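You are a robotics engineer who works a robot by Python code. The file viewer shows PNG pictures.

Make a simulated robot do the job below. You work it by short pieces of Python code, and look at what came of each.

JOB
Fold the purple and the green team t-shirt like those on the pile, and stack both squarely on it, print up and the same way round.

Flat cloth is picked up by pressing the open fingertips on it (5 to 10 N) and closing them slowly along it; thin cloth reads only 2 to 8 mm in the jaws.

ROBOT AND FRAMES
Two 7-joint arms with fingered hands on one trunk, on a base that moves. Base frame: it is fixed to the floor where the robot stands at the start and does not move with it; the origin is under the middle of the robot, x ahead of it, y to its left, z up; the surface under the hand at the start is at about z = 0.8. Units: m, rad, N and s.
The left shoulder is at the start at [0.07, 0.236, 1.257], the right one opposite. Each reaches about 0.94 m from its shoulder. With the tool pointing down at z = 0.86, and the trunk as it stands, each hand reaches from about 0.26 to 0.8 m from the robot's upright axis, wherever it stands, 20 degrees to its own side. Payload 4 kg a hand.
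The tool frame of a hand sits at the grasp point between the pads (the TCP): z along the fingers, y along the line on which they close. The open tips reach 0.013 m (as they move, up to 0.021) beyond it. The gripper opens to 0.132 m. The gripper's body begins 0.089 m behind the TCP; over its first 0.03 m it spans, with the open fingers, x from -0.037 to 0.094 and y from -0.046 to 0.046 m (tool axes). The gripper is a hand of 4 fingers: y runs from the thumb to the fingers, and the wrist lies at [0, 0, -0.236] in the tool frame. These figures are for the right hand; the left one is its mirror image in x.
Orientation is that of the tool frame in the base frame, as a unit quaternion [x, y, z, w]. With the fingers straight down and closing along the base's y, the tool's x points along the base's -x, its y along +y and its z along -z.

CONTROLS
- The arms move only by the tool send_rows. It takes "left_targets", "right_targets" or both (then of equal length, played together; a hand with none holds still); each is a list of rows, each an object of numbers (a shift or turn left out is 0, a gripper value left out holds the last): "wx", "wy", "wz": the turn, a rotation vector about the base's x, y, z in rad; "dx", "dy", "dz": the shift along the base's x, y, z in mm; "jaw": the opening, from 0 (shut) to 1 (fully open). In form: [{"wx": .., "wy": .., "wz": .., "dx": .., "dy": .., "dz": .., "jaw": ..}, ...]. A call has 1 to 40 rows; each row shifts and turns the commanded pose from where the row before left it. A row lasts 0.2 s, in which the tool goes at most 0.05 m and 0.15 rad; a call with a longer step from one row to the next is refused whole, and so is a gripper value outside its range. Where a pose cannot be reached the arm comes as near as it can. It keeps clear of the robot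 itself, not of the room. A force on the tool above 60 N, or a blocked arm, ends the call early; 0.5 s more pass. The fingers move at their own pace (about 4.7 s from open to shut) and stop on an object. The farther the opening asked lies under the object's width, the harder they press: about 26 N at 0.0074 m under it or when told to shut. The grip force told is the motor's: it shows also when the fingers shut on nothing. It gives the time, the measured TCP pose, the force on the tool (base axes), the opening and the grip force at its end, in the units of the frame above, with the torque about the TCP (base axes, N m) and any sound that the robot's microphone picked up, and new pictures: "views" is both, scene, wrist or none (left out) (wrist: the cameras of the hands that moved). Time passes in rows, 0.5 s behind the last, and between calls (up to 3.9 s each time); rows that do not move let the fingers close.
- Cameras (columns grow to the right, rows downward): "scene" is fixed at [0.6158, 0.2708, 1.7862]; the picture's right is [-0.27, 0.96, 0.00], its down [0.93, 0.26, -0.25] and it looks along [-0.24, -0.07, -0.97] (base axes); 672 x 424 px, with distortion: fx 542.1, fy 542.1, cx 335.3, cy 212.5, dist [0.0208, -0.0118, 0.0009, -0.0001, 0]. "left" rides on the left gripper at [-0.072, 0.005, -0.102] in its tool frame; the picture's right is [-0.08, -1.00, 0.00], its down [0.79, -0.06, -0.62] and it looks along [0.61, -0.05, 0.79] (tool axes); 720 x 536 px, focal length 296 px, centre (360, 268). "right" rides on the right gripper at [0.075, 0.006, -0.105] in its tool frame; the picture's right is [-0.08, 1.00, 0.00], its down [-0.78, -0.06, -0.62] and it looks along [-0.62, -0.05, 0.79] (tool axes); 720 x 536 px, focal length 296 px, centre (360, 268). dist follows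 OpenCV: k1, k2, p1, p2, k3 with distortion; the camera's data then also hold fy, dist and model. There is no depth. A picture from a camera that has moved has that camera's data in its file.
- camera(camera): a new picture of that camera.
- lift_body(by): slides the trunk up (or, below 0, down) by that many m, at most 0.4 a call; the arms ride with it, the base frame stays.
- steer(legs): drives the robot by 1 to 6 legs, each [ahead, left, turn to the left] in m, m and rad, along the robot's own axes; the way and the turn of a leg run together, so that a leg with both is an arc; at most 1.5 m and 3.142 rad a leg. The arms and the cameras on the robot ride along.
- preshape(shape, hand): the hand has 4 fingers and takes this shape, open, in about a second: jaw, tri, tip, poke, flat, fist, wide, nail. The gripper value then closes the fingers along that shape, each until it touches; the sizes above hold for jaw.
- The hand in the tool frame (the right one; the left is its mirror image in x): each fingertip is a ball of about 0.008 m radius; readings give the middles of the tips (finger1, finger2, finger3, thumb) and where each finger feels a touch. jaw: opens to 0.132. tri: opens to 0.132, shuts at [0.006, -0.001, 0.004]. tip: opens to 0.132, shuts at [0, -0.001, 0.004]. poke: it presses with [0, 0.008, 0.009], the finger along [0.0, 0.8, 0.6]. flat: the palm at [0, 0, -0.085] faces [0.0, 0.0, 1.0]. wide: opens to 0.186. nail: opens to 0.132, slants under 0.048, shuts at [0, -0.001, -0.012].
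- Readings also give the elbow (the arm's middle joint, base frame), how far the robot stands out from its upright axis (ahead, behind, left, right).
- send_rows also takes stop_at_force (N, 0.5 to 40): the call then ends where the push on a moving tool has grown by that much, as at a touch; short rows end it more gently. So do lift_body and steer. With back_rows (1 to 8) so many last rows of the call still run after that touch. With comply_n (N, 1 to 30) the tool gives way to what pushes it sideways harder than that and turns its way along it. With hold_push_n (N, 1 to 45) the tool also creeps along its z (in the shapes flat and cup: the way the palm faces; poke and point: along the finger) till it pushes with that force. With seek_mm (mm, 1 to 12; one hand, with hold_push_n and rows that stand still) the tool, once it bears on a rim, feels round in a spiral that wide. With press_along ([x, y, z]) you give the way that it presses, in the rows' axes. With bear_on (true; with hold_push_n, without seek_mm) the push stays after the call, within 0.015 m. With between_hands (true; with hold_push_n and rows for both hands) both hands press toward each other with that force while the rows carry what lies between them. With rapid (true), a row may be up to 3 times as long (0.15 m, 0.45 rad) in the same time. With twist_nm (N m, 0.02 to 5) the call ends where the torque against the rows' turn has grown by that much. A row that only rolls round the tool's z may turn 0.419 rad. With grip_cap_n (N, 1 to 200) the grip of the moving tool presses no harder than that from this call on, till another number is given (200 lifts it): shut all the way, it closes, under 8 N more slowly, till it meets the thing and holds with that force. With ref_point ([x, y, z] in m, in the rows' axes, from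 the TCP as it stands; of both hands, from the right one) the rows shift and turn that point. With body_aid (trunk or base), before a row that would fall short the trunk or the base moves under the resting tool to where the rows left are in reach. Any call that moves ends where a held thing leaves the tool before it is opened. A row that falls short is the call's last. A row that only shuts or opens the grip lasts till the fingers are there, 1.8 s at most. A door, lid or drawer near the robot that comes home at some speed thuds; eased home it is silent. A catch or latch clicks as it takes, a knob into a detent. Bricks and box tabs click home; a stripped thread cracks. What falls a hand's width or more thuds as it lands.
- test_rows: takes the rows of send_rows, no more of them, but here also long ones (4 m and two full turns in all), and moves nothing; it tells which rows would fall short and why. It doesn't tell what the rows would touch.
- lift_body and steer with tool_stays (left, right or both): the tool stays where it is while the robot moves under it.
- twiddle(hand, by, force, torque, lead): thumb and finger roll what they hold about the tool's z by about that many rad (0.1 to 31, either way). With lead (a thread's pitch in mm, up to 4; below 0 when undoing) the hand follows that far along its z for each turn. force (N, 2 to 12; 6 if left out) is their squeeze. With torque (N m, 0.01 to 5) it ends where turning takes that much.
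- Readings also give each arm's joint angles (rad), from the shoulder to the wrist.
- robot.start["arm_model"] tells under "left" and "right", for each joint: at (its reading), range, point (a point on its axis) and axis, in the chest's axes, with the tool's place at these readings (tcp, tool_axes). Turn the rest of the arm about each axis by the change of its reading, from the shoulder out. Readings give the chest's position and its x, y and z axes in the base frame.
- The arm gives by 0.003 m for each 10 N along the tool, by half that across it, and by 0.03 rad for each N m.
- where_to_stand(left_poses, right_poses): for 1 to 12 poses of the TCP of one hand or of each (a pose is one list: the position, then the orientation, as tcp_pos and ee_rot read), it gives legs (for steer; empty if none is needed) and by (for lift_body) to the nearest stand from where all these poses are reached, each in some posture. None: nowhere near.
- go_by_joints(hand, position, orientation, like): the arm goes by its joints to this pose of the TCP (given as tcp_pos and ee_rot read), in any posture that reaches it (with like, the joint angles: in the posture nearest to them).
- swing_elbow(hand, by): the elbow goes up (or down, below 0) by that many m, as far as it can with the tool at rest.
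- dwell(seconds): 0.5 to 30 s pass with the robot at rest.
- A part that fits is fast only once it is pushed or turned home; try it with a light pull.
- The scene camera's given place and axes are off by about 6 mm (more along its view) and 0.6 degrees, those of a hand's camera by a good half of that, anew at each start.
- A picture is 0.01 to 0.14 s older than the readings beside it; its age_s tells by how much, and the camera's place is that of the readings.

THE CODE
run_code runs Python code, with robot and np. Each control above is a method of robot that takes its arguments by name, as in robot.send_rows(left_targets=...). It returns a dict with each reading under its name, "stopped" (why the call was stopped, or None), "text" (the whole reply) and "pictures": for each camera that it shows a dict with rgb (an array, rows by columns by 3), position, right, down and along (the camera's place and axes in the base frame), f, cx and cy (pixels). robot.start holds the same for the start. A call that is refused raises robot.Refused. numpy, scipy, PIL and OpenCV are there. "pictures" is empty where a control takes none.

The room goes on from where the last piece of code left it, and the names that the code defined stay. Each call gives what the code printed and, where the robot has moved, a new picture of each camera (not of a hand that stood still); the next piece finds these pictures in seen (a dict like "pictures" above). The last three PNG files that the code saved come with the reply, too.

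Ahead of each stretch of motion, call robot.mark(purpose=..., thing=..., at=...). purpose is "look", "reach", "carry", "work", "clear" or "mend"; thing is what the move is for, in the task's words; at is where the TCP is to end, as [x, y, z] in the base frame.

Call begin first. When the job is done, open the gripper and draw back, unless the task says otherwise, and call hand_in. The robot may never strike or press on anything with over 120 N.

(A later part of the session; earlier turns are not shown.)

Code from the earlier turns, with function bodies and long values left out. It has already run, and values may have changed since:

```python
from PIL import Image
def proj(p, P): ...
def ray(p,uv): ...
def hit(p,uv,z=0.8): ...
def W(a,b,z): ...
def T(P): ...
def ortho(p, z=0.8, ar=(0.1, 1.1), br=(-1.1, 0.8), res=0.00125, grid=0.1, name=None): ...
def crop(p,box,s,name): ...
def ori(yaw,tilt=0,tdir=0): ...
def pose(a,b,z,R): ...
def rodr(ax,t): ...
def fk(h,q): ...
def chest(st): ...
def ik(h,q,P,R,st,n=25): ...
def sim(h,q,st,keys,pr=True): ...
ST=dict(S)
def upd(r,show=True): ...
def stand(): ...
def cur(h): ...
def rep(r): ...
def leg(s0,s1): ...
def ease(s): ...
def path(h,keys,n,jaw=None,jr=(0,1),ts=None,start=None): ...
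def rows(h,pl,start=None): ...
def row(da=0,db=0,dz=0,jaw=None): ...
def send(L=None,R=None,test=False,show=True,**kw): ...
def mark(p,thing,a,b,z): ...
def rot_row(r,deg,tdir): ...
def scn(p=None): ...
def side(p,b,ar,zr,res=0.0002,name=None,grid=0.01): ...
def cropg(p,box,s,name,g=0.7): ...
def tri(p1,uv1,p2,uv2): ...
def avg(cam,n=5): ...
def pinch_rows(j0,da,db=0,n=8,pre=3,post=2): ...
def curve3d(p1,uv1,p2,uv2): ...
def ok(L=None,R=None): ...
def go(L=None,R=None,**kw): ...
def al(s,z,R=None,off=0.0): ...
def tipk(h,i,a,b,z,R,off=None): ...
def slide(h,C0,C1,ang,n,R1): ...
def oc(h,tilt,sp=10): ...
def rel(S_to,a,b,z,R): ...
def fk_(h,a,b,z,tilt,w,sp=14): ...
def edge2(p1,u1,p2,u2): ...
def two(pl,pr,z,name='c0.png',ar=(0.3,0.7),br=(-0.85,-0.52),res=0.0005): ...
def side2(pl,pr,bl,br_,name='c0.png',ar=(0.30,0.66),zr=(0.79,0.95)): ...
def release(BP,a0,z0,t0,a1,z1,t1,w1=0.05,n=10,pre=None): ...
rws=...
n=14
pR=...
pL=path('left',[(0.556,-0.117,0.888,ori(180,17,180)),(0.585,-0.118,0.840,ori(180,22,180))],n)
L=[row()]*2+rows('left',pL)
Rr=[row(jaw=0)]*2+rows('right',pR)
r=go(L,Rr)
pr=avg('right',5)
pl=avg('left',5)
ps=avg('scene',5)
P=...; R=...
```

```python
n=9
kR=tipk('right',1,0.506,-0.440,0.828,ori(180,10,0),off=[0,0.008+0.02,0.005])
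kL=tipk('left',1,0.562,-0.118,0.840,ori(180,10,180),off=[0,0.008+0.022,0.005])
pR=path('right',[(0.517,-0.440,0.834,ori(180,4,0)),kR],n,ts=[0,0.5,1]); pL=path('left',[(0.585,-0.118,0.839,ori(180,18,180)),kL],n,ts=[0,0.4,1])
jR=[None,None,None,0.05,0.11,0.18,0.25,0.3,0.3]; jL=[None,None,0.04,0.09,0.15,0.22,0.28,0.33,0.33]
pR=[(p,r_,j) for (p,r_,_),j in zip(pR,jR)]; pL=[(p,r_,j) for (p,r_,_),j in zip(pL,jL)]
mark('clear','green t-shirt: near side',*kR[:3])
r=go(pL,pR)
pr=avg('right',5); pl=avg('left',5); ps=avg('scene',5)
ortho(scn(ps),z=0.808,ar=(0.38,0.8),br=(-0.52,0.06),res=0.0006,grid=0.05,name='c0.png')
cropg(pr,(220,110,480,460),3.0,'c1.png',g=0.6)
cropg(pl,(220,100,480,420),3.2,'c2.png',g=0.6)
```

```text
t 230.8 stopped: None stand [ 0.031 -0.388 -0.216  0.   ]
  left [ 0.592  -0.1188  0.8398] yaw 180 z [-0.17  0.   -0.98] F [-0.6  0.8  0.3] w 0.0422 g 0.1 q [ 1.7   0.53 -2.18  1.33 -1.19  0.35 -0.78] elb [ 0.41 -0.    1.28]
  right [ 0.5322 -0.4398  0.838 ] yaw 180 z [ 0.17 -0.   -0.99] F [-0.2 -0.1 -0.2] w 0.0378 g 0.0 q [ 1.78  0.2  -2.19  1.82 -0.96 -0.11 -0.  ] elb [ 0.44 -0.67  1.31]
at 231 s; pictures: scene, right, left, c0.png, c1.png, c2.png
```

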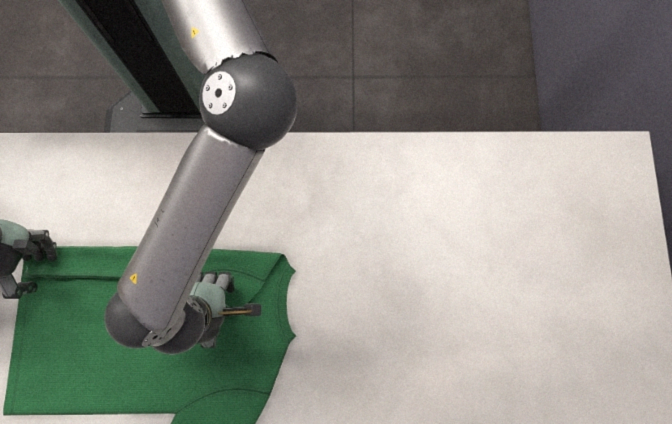

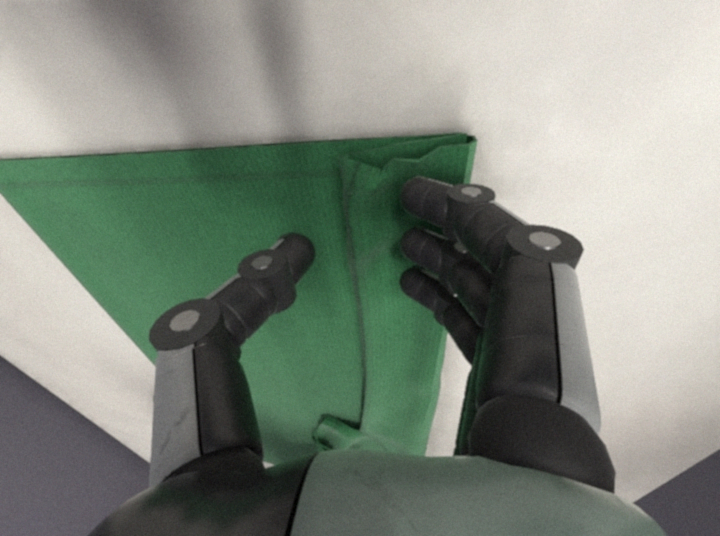

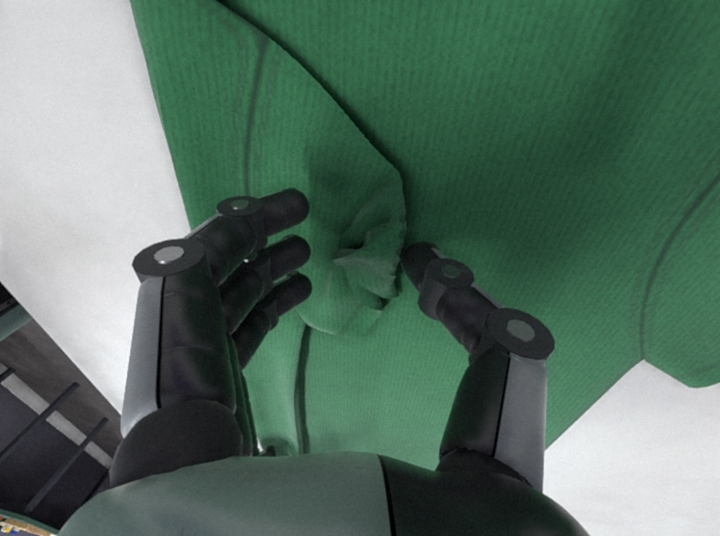

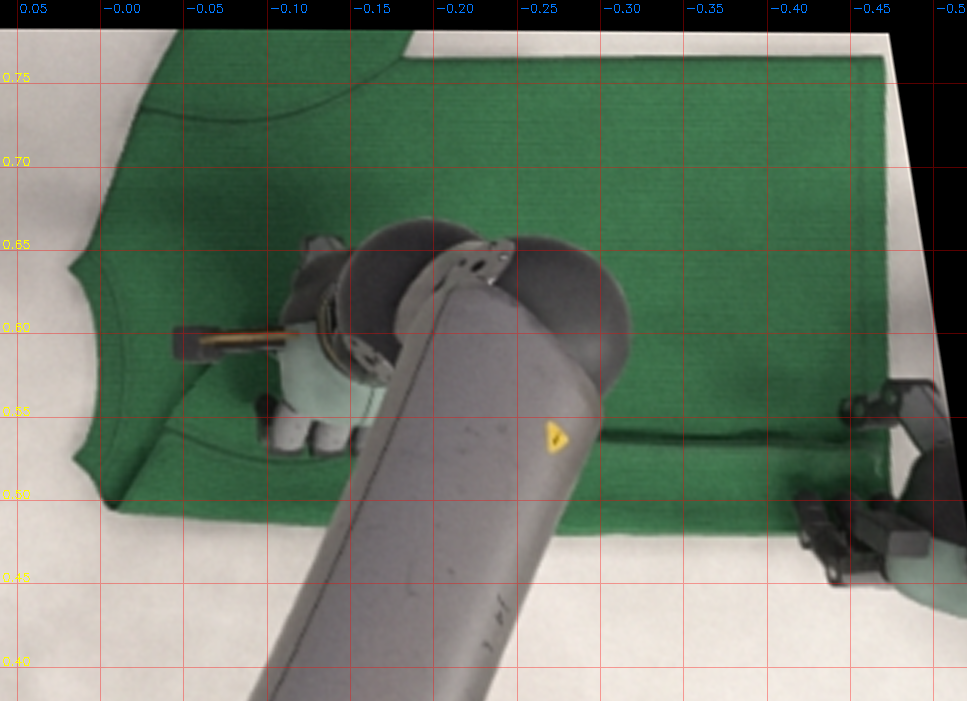

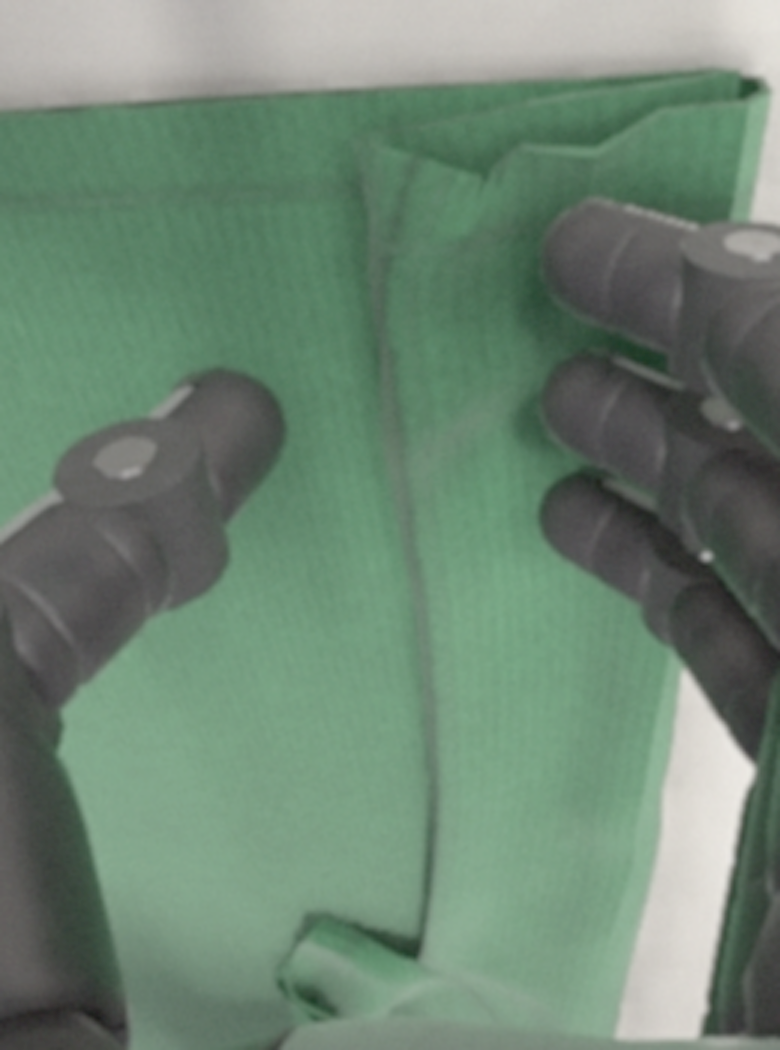

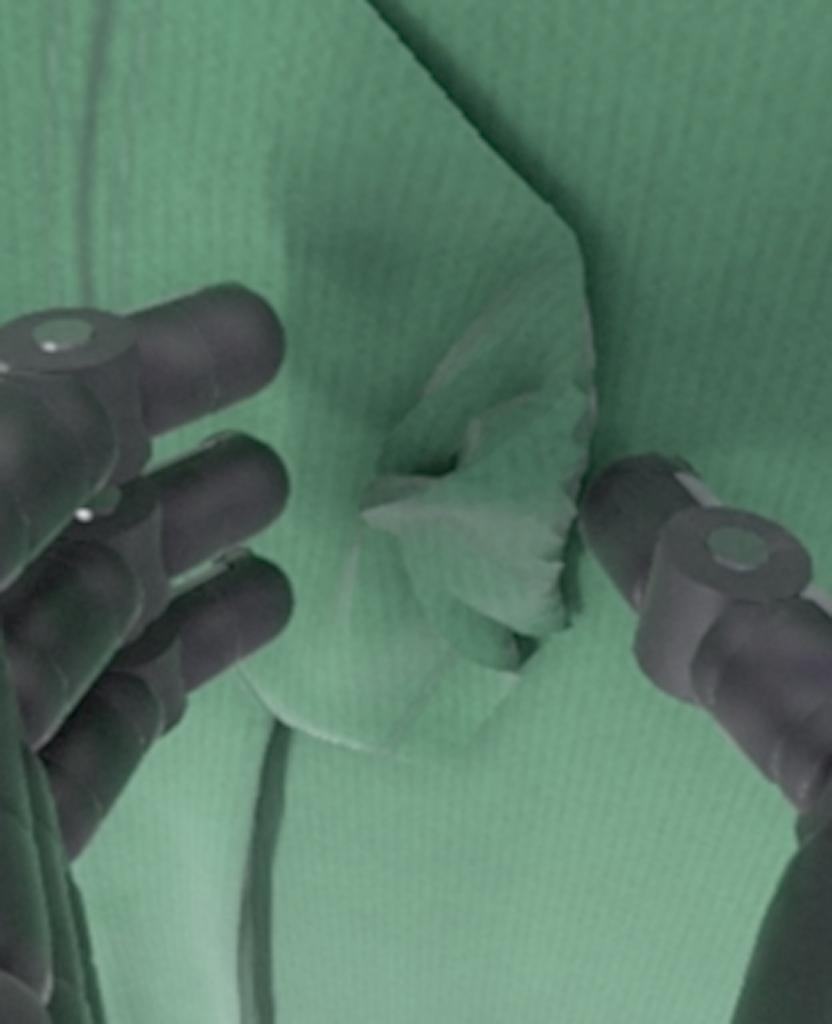

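```python
cropg(pr,(290,395,420,465),8,'c1.png',g=0.6)
for u in [(334,261),(368,232),(395,296),(405,225),(400,172),(382,310),(340,335),(306,325)]:
    print(u,[T(hit(pl,u,z))[:2].round(3).tolist() for z in (0.81,0.82,0.83,0.84)], [proj(pr,hit(pl,u,z)).round(0).tolist() for z in (0.81,0.82,0.83)])
```

```text
(334, 261) [[0.574, -0.146], [0.577, -0.138], [0.579, -0.131], [0.581, -0.123]] [[348.0, 448.0], [345.0, 460.0], [342.0, 472.0]]
(368, 232) [[0.592, -0.124], [0.593, -0.118], [0.594, -0.112], [0.595, -0.106]] [[336.0, 454.0], [334.0, 465.0], [332.0, 476.0]]
(395, 296) [[0.612, -0.164], [0.611, -0.155], [0.611, -0.146], [0.61, -0.137]] [[314.0, 436.0], [313.0, 449.0], [313.0, 463.0]]
(405, 225) [[0.61, -0.117], [0.609, -0.111], [0.609, -0.106], [0.609, -0.1]] [[323.0, 454.0], [321.0, 465.0], [320.0, 476.0]]
(400, 172) [[0.603, -0.091], [0.603, -0.088], [0.603, -0.084], [0.604, -0.081]] [[331.0, 462.0], [329.0, 472.0], [327.0, 483.0]]
(382, 310) [[0.606, -0.178], [0.606, -0.167], [0.605, -0.157], [0.605, -0.147]] [[317.0, 432.0], [316.0, 446.0], [315.0, 459.0]]
(340, 335) [[0.58, -0.209], [0.582, -0.196], [0.584, -0.184], [0.586, -0.171]] [[336.0, 422.0], [334.0, 437.0], [331.0, 453.0]]
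(306, 325) [[0.556, -0.205], [0.56, -0.193], [0.563, -0.181], [0.567, -0.168]] [[360.0, 427.0], [356.0, 442.0], [351.0, 457.0]]
at 231 s; pictures: c1.png
```

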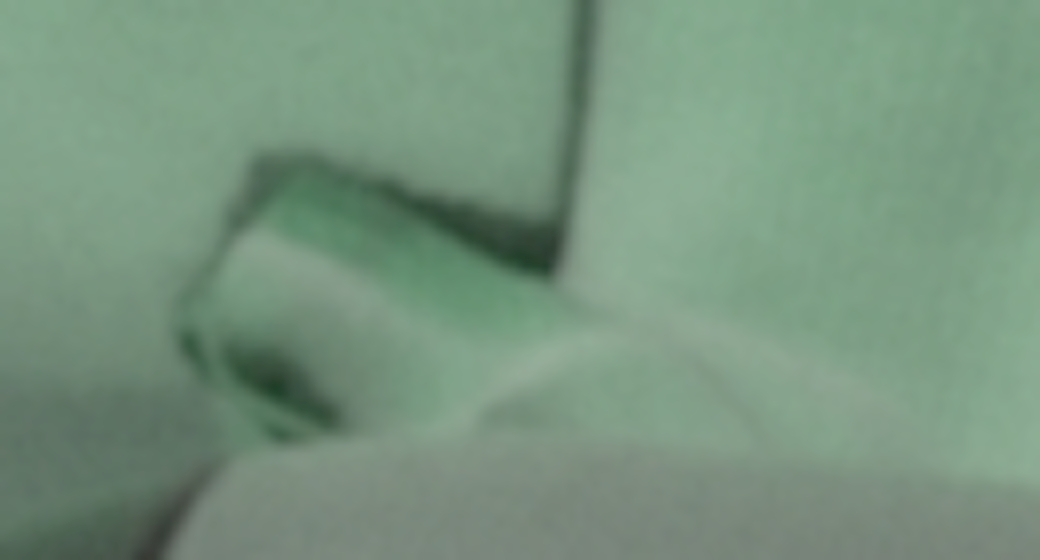

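```python
n=13
RR=ori(180,8,90)
pR=path('right',[(0.530,-0.42,0.853,ori(180,8,20)),(0.528,-0.26,0.856,RR),(0.528,-0.232,0.842,RR),(0.528,-0.230,0.8215,RR)],n,jaw=0.2)
RL=ori(180,9,335)
kL=tipk('left',1,0.556,-0.124,0.8235,RL)
pL=path('left',[kL],n)
mark('work','green t-shirt: hold the flap, smooth the sleeve',0.528,-0.23,0.8215)
r=go(pL,pR)
pr=avg('right',5); pl=avg('left',5)
cropg(pr,(220,180,480,460),3.4,'c1.png',g=0.6)
cropg(pl,(220,100,480,420),3.2,'c2.png',g=0.6)
```

```text
t 234.2 stopped: None stand [ 0.031 -0.388 -0.216  0.001]
  left [ 0.5847 -0.1242  0.8331] yaw -180 z [ 0.14 -0.06 -0.99] F [-0.3  0.6  0.1] w 0.0426 g 0.0 q [ 1.7   0.79 -2.13  1.73 -0.96 -0.06 -0.65] elb [0.36 0.07 1.27]
  right [ 0.5276 -0.2299  0.8218] yaw -180 z [ 0.    0.14 -0.99] F [-0.2 -0.3  0.9] w 0.0264 g 0.1 q [ 1.62 -0.24 -2.09  1.22 -0.93  0.22 -0.04] elb [ 0.43 -0.52  1.26]
at 234 s; pictures: scene, right, left, c1.png, c2.png
```

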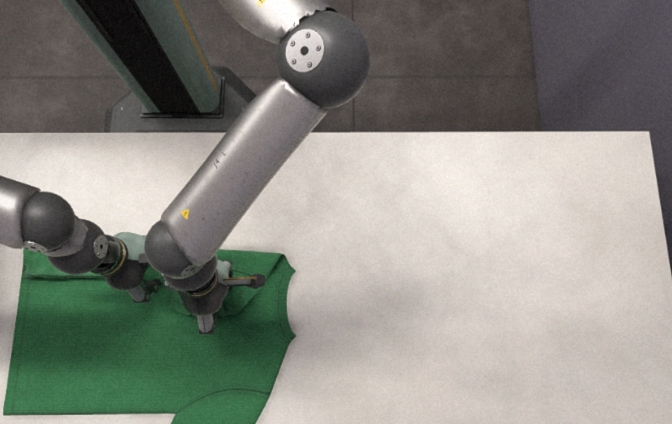

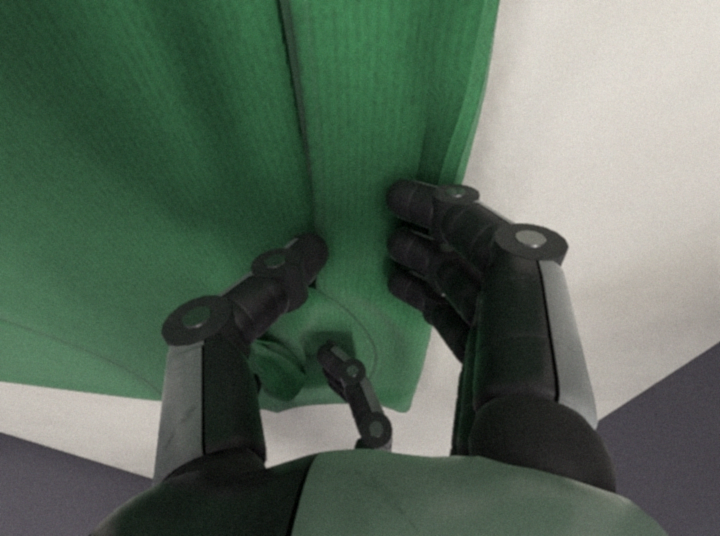

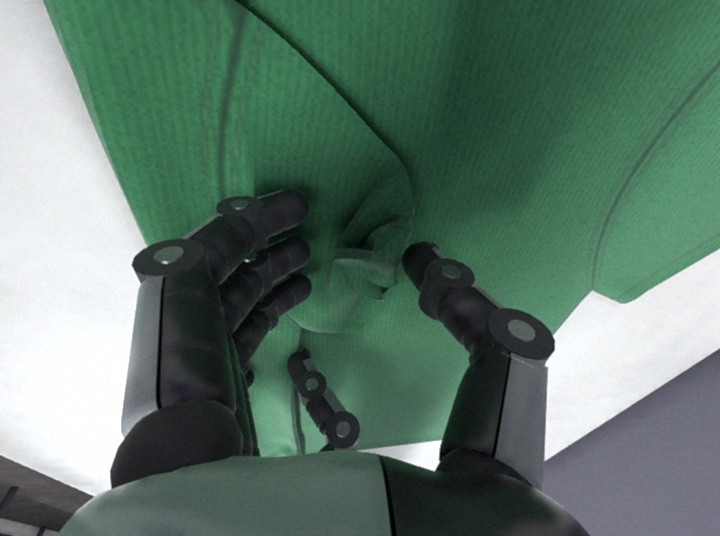

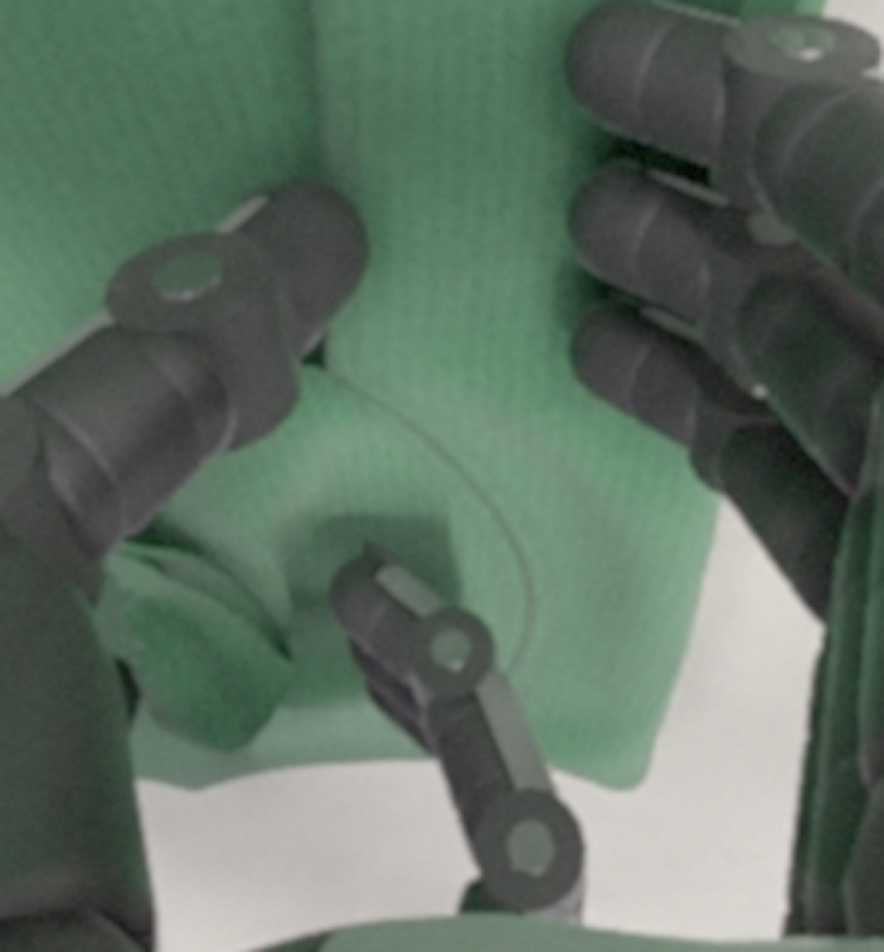

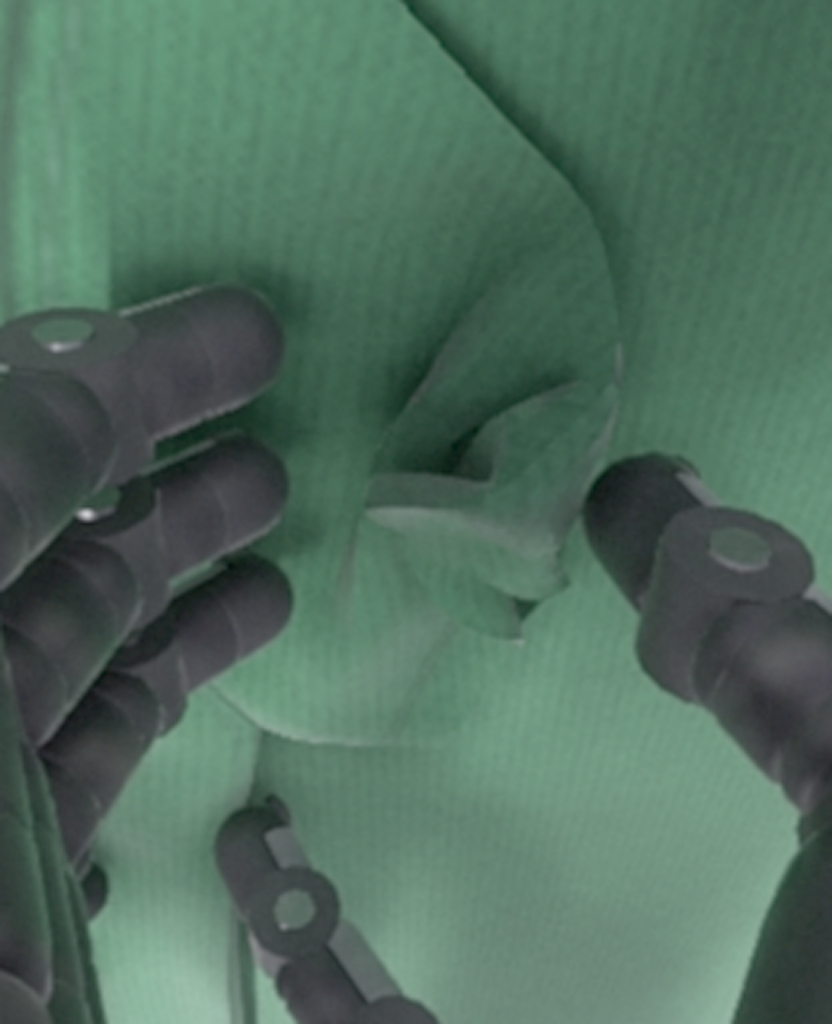

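```python
n=10
RL=ori(180,11,338)
ks=[tipk('left',1,0.585,-0.127,0.8235,RL),tipk('left',1,0.608,-0.127,0.830,RL),tipk('left',1,0.628,-0.127,0.829,ori(180,7,330))]
pL=path('left',ks,n)
mark('work','green t-shirt: smooth the near sleeve',*ks[-1][:3])
r=go(rows('left',pL),[row(dz=-0.0015)]+[row()]*(n-1))
pr=avg('right',5); pl=avg('left',5); ps=avg('scene',5)
ortho(scn(ps),z=0.808,ar=(0.38,0.8),br=(-0.52,0.06),res=0.0006,grid=0.05,name='c0.png')
cropg(pl,(200,100,480,420),3.2,'c2.png',g=0.6)
```

```text
t 236.5 stopped: None stand [ 0.031 -0.388 -0.216 -0.001]
  left [ 0.6579 -0.1289  0.8384] yaw -180 z [ 0.1  -0.07 -0.99] F [-0.4  0.6  0.2] w 0.0426 g 0.1 q [ 1.68  0.61 -2.13  1.39 -0.98  0.15 -0.75] elb [0.4  0.02 1.27]
  right [ 0.5282 -0.2296  0.821 ] yaw 180 z [ 0.    0.14 -0.99] F [-0.  -0.1  3.7] w 0.0264 g 0.1 q [ 1.62 -0.24 -2.09  1.22 -0.94  0.22 -0.04] elb [ 0.43 -0.52  1.26]
at 237 s; pictures: scene, left, c0.png, c2.png
```

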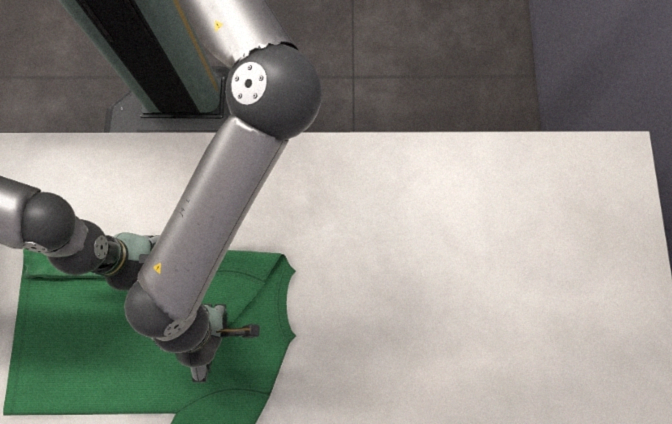

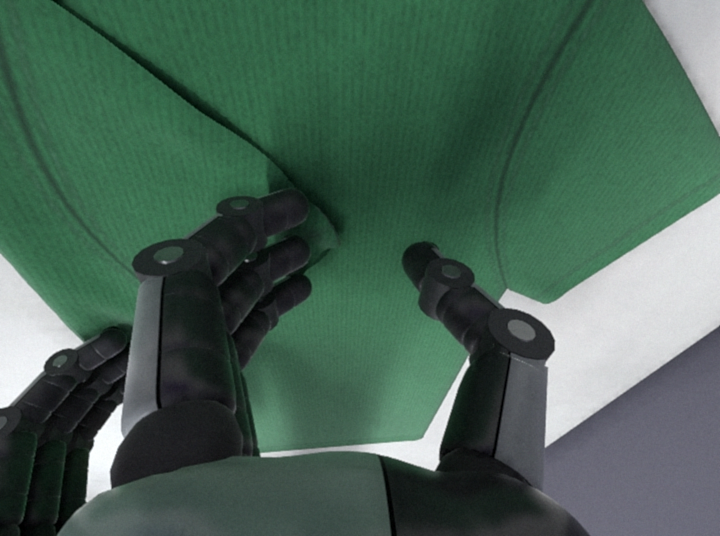

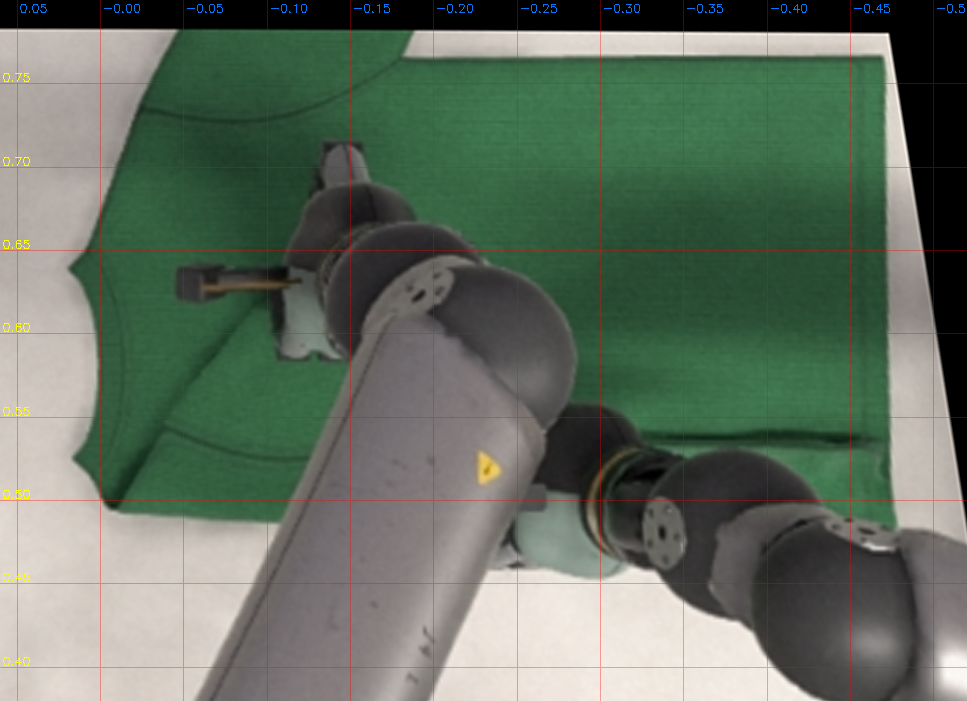

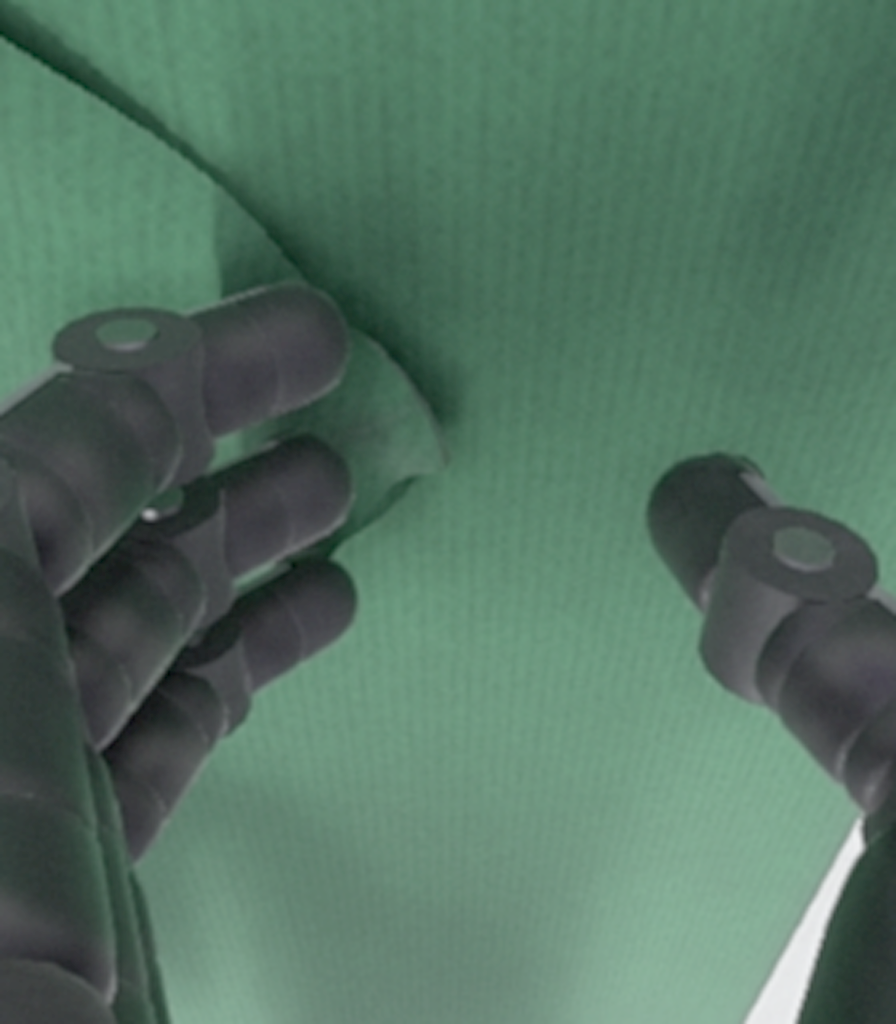

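```python
n=9
R0=ori(180,0,0)
pR=path('right',[(0.529,-0.234,0.842,ori(180,7,90)),(0.545,-0.30,0.852,ori(180,3,90)),(0.556,-0.362,0.842,R0),(0.557,-0.365,0.8200,R0)],n,jaw=0.3)
pL=path('left',[(0.652,-0.128,0.8215,R0)],n)
mark('reach','green t-shirt',0.557,-0.365,0.82)
r=go(pL,pR)
n=12
rw=[row(da=-0.125*(ease((i+1)/n)-ease(i/n))) for i in range(n)]
mark('work','green t-shirt: draw it nearer',0.432,-0.365,0.82)
r=go([row()]+rw,[row()]+rw,hold_push_n=3.5)
pr=avg('right',5); pl=avg('left',5); ps=avg('scene',5)
ortho(scn(ps),z=0.806,ar=(0.28,0.78),br=(-0.52,0.06),res=0.0006,grid=0.05,name='c0.png')
```

```text
t 238.8 stopped: None stand [ 0.031 -0.388 -0.216  0.001]
  left [ 0.6518 -0.1279  0.8213] yaw -180 z [ 0.01  0.   -1.  ] F [0.1 0.7 1.2] w 0.0426 g 0.1 q [ 1.65  0.5  -2.16  1.25 -1.05  0.22 -0.77] elb [ 0.42 -0.01  1.26]
  right [ 0.556  -0.3651  0.8198] yaw -180 z [ 0.  0. -1.] F [-0.5 -0.5  1.2] w 0.04 g 0.0 q [ 1.69 -0.03 -2.17  1.4  -0.98  0.21 -0.12] elb [ 0.44 -0.59  1.28]
t 241.8 stopped: None stand [ 0.031 -0.388 -0.216  0.001]
  left [ 0.527  -0.1278  0.8204] yaw -180 z [ 0.  0. -1.] F [0.3 1.1 2.7] w 0.0424 g 0.0 q [ 1.68  0.76 -2.13  1.8  -1.08 -0.04 -0.56] elb [0.37 0.07 1.27]
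  right [ 0.4315 -0.3654  0.8177] yaw -180 z [ 0.  0. -1.] F [ 0.7 -0.3  3.7] w 0.04 g 0.1 q [ 1.67  0.03 -2.1   1.82 -1.04 -0.03  0.18] elb [ 0.45 -0.61  1.28]
at 242 s; pictures: scene, right, left, c0.png
```

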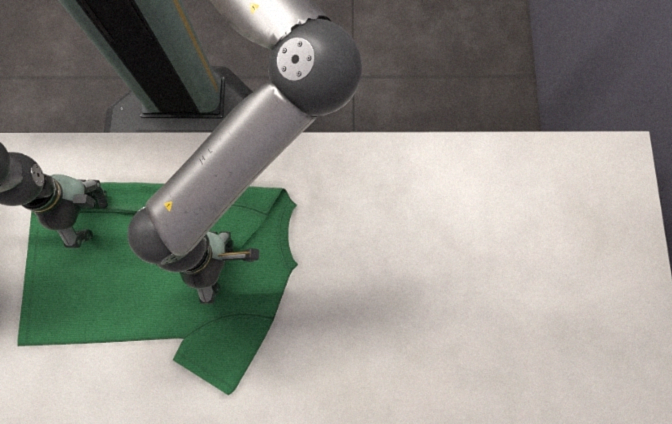

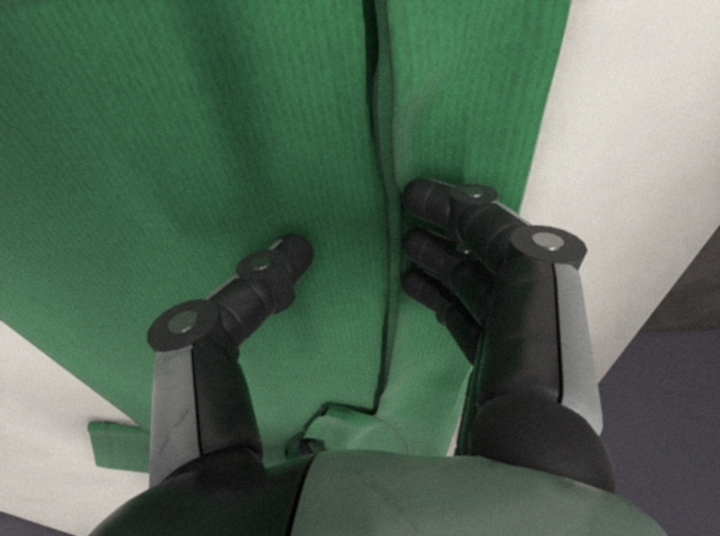

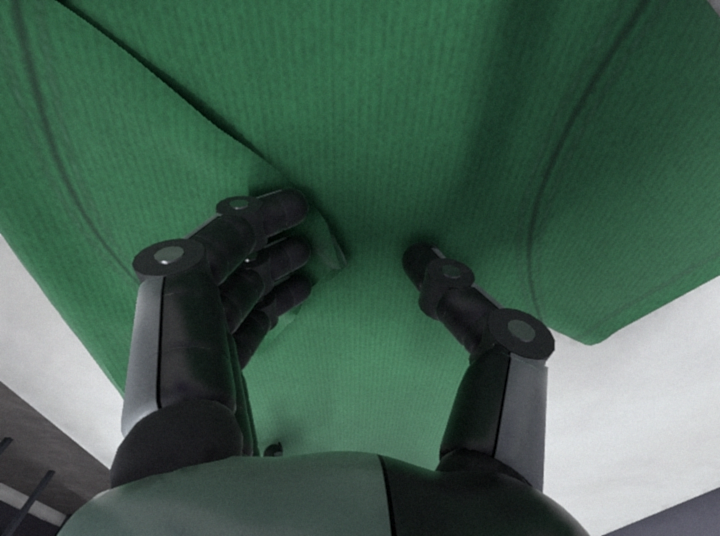

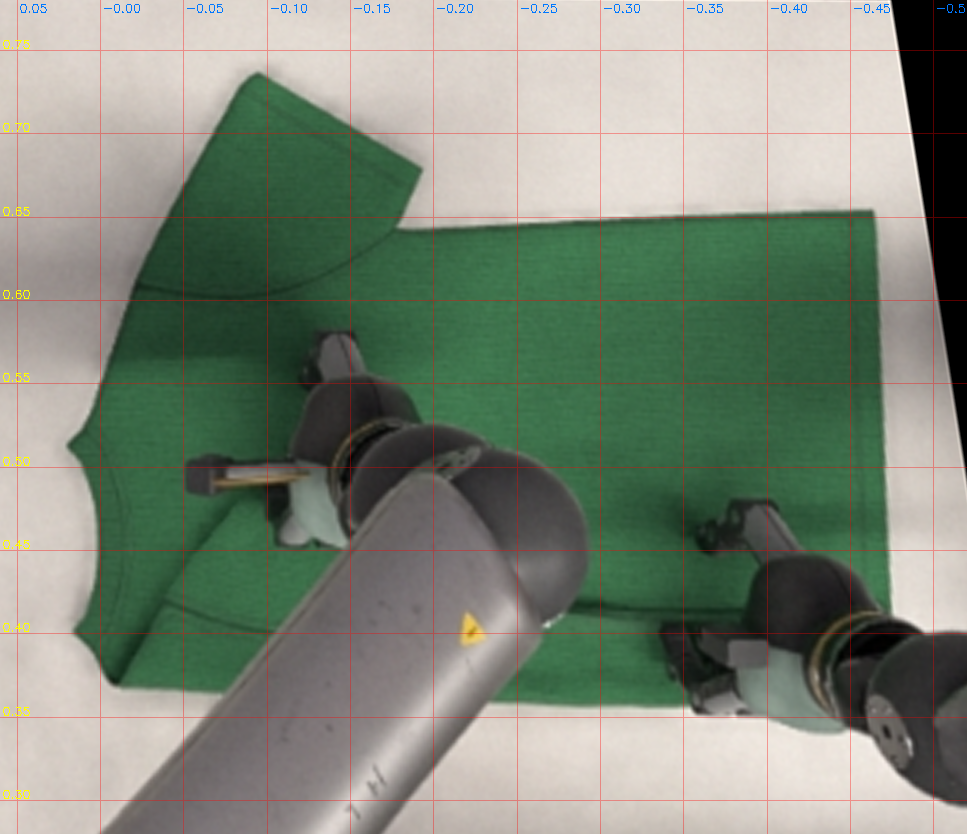

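```python
for h in ['left','right']:
    P,R=cur(h); print(h,ST[h+'_fingertips'],[T(P+R.apply(t)).round(4) for t in ST[h+'_fingertips']])
print([l for l in r['text'].split('\n') if 'touch' in l or 'feel' in l or 'torque' in l])
ortho(pr,z=0.808,ar=(0.32,0.56),br=(-0.5,-0.15),res=0.0004,grid=0.02,name='c2.png')
cropg(pr,(260,0,600,460),2.4,'c1.png',g=0.6)
```

```text
left [[-0.0227, 0.0299, 0.0049], [-0.0008, 0.0303, 0.0056], [0.023, 0.0301, 0.0047], [0.0003, -0.0315, 0.0039]] [array([ 0.4971, -0.1051,  0.8154]), array([ 0.4967, -0.127 ,  0.8147]), array([ 0.4969, -0.1508,  0.8155]), array([ 0.5585, -0.1281,  0.8166])]
right [[0.0234, 0.0277, 0.0044], [0.0006, 0.0279, 0.005], [-0.0244, 0.028, 0.0047], [0.0, -0.0303, 0.0035]] [array([ 0.4038, -0.3888,  0.8132]), array([ 0.4036, -0.366 ,  0.8127]), array([ 0.4035, -0.341 ,  0.8131]), array([ 0.4618, -0.3654,  0.8142])]
['left_wrist_torque: [-0.13, -0.05, -0.01]', 'right_wrist_torque: [0.06, 0.04, 0.0]']
at 242 s; pictures: c2.png, c1.png
```

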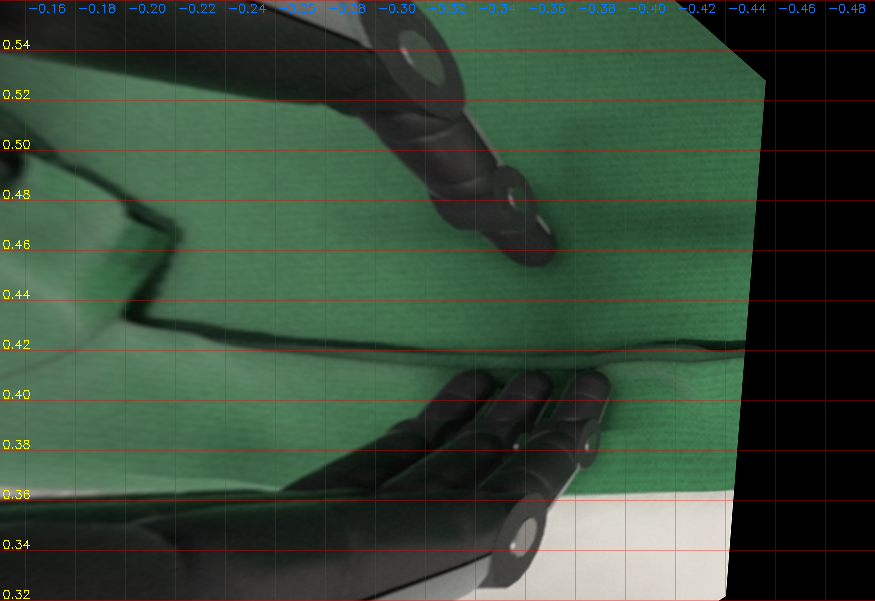

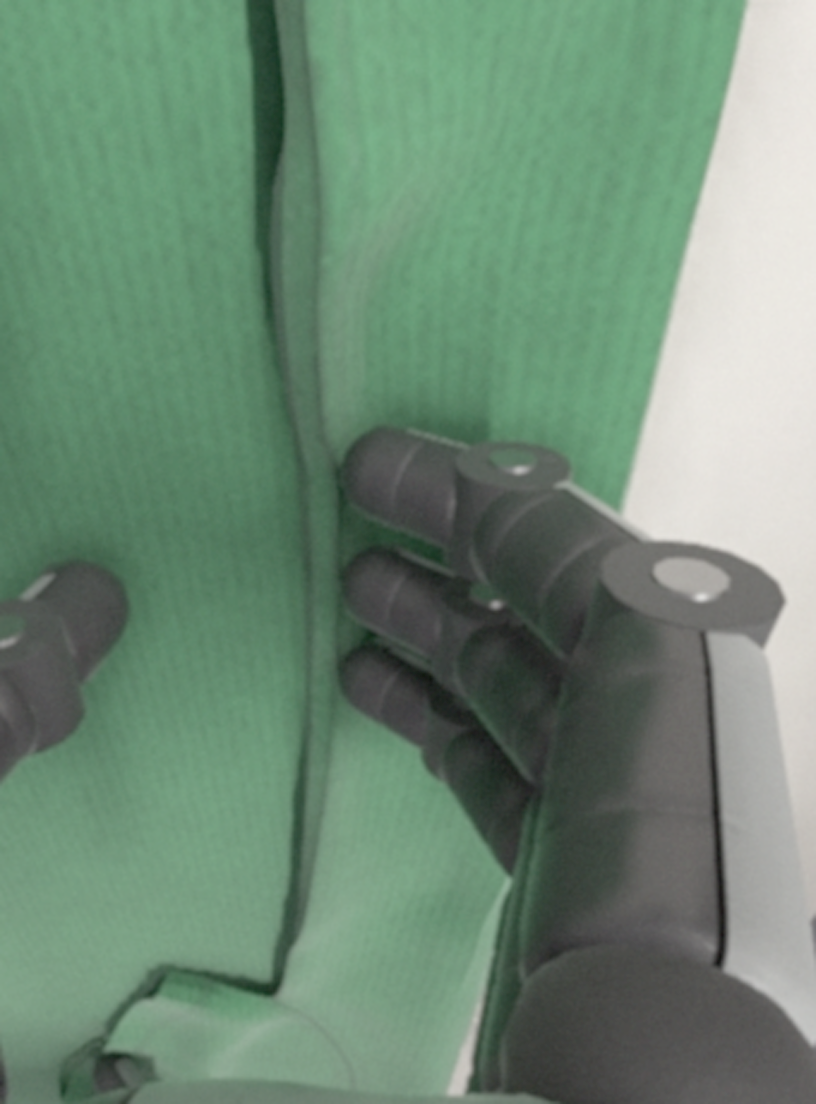

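```python
n=14
RP=ori(180,2.5,180)
pR=path('right',[(0.433,-0.366,0.842,None),(0.52,-0.395,0.862,RP),(0.612,-0.423,0.85,RP),(0.622,-0.425,0.832,RP)],n,jaw=0.27,jr=(0.2,1))
pL=path('left',[(0.528,-0.128,0.845,None),(0.61,-0.118,0.864,RP),(0.692,-0.109,0.85,RP),(0.701,-0.108,0.832,RP)],n,jaw=0.28,jr=(0.2,1))
mark('reach','green t-shirt: far sleeve and far hem corner',0.701,-0.108,0.82)
r=go(pL,pR)
pr=avg('right',4); pl=avg('left',4); ps=avg('scene',5)
ortho(scn(ps),z=0.806,ar=(0.28,0.78),br=(-0.52,0.06),res=0.0006,grid=0.05,name='c0.png')
Image.fromarray(np.hstack([ortho(pl,z=0.804,ar=(0.58,0.78),br=(-0.22,-0.02),res=0.0004,grid=0.02),ortho(pr,z=0.804,ar=(0.52,0.72),br=(-0.52,-0.32),res=0.0004,grid=0.02)[:500]][:2]) if False else ortho(pl,z=0.804,ar=(0.58,0.78),br=(-0.22,-0.02),res=0.0004,grid=0.02)).save('c1.png')
ortho(pr,z=0.804,ar=(0.52,0.72),br=(-0.52,-0.32),res=0.0004,grid=0.02,name='c2.png')
for h in ['left','right']:
    P,R=cur(h); print(h,[T(P+R.apply(t)).round(4) for t in ST[h+'_fingertips']])
```

```text
t 245.8 stopped: None stand [ 0.031 -0.388 -0.216  0.001]
  left [ 0.7007 -0.1068  0.8293] yaw 180 z [-0.04  0.   -1.  ] F [-0.5  1.   0.2] w 0.0372 g 0.1 q [ 1.59  0.32 -2.21  0.8  -1.13  0.46 -1.  ] elb [ 0.44 -0.07  1.24]
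  right [ 0.6218 -0.4253  0.8307] yaw -180 z [-0.04  0.   -1.  ] F [ 0.  -0.2  0.4] w 0.0344 g 0.1 q [ 1.68  0.02 -2.22  1.18 -1.01  0.38 -0.36] elb [ 0.45 -0.61  1.28]
left [array([ 0.6743, -0.0838,  0.8243]), array([ 0.6738, -0.1069,  0.8255]), array([ 0.6742, -0.13  ,  0.8256]), array([ 0.7278, -0.1069,  0.8249])]
right [array([ 0.5952, -0.4472,  0.826 ]), array([ 0.5952, -0.4258,  0.8255]), array([ 0.5954, -0.4027,  0.8263]), array([ 0.6487, -0.4251,  0.8251])]
at 246 s; pictures: scene, right, left, c0.png, c1.png, c2.png
```

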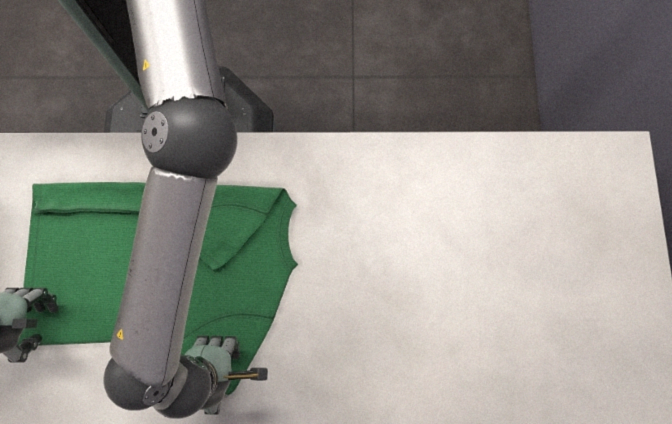

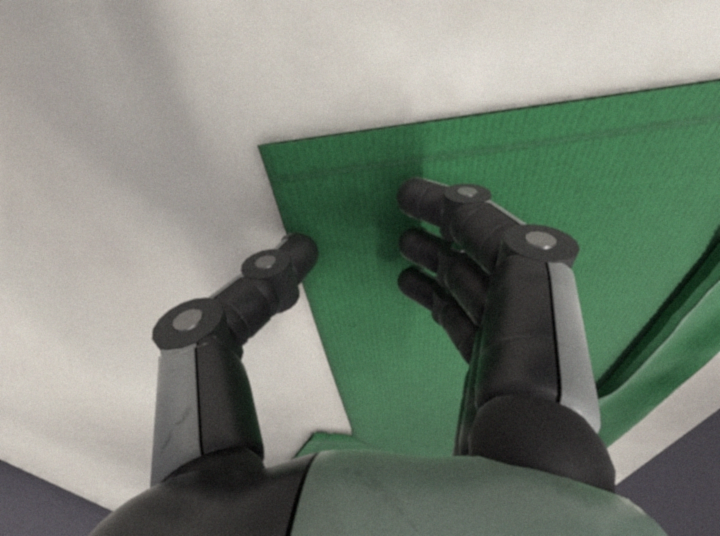

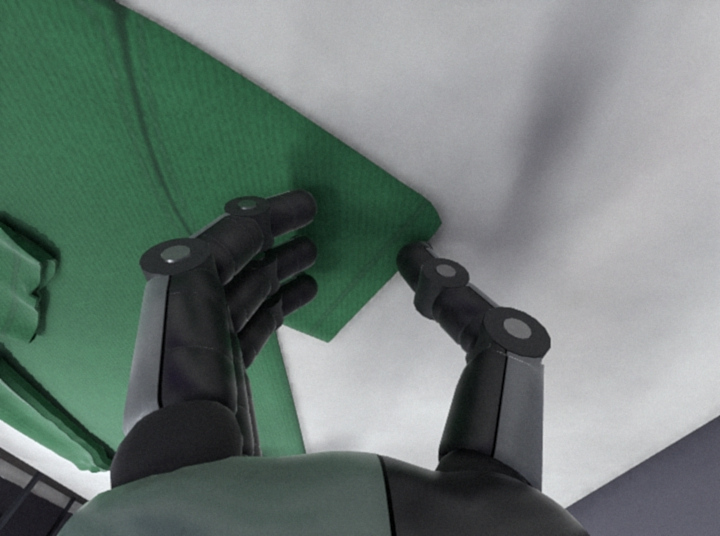

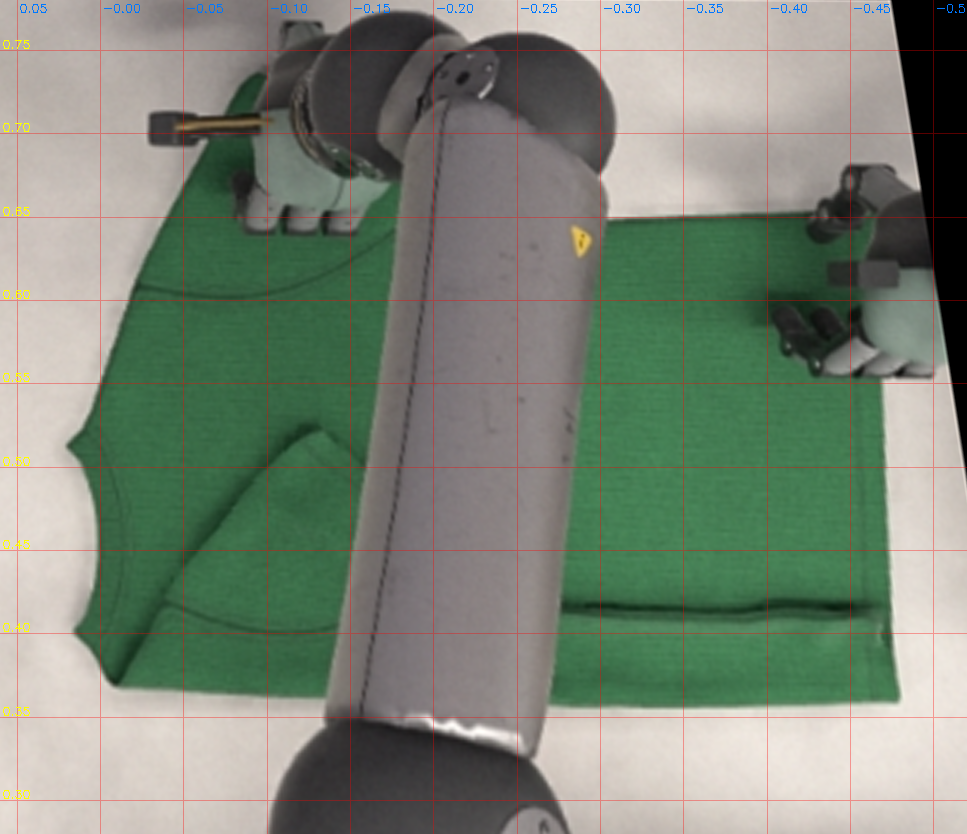

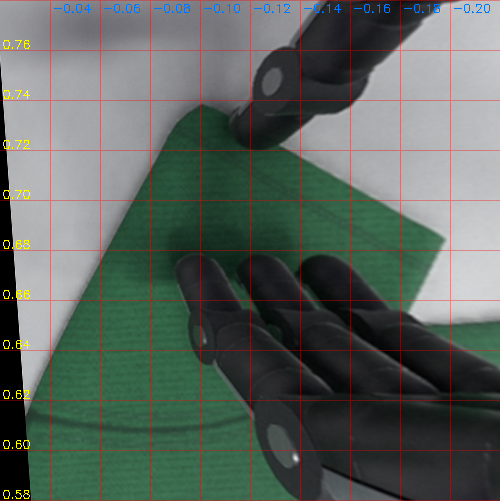

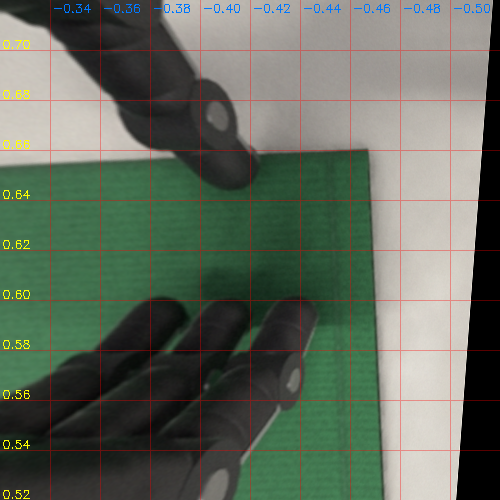

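```python
n=3
r=go(path('left',[(0.701,-0.105,0.8190,RP)],n),path('right',[(0.625,-0.425,0.8185,RP)],n),show=False)
r=send(pinch_rows(0.28,-0.018),pinch_rows(0.27,-0.017),hold_push_n=7,grip_cap_n=15)
pr=avg('right',4); pl=avg('left',4); ps=avg('scene',5)
ortho(scn(ps),z=0.806,ar=(0.28,0.78),br=(-0.52,0.06),res=0.0006,grid=0.05,name='c0.png')
cropg(pr,(220,100,480,420),3.0,'c1.png',g=0.6)
cropg(pl,(220,100,480,420),3.0,'c2.png',g=0.6)
print(ST['left_fingertips'],ST['right_fingertips'])
```

```text
t 250.0 stopped: None stand [ 0.031 -0.388 -0.216  0.003]
  left [ 0.6833 -0.1051  0.8168] yaw 180 z [-0.04  0.   -1.  ] F [1.2 0.8 7.5] w 0.006 g 15.3 q [ 1.58  0.39 -2.17  0.92 -1.11  0.38 -0.96] elb [ 0.43 -0.05  1.24]
  right [ 0.6095 -0.4244  0.8148] yaw 180 z [-0.04  0.   -1.  ] F [ 1.3 -0.3  8.2] w 0.0068 g 14.2 q [ 1.63  0.05 -2.17  1.19 -1.04  0.3  -0.38] elb [ 0.45 -0.62  1.26]
[[-0.0227, 0.0053, 0.003], [-0.0005, 0.011, 0.0043], [0.0237, 0.005, 0.0031], [0.0004, -0.0072, 0.0006]] [[0.0229, 0.0042, 0.002], [0.0001, 0.0107, 0.0041], [-0.0232, 0.0052, 0.0036], [-0.0006, -0.0068, -0.0001]]
at 250 s; pictures: scene, right, left, c0.png, c1.png, c2.png
```

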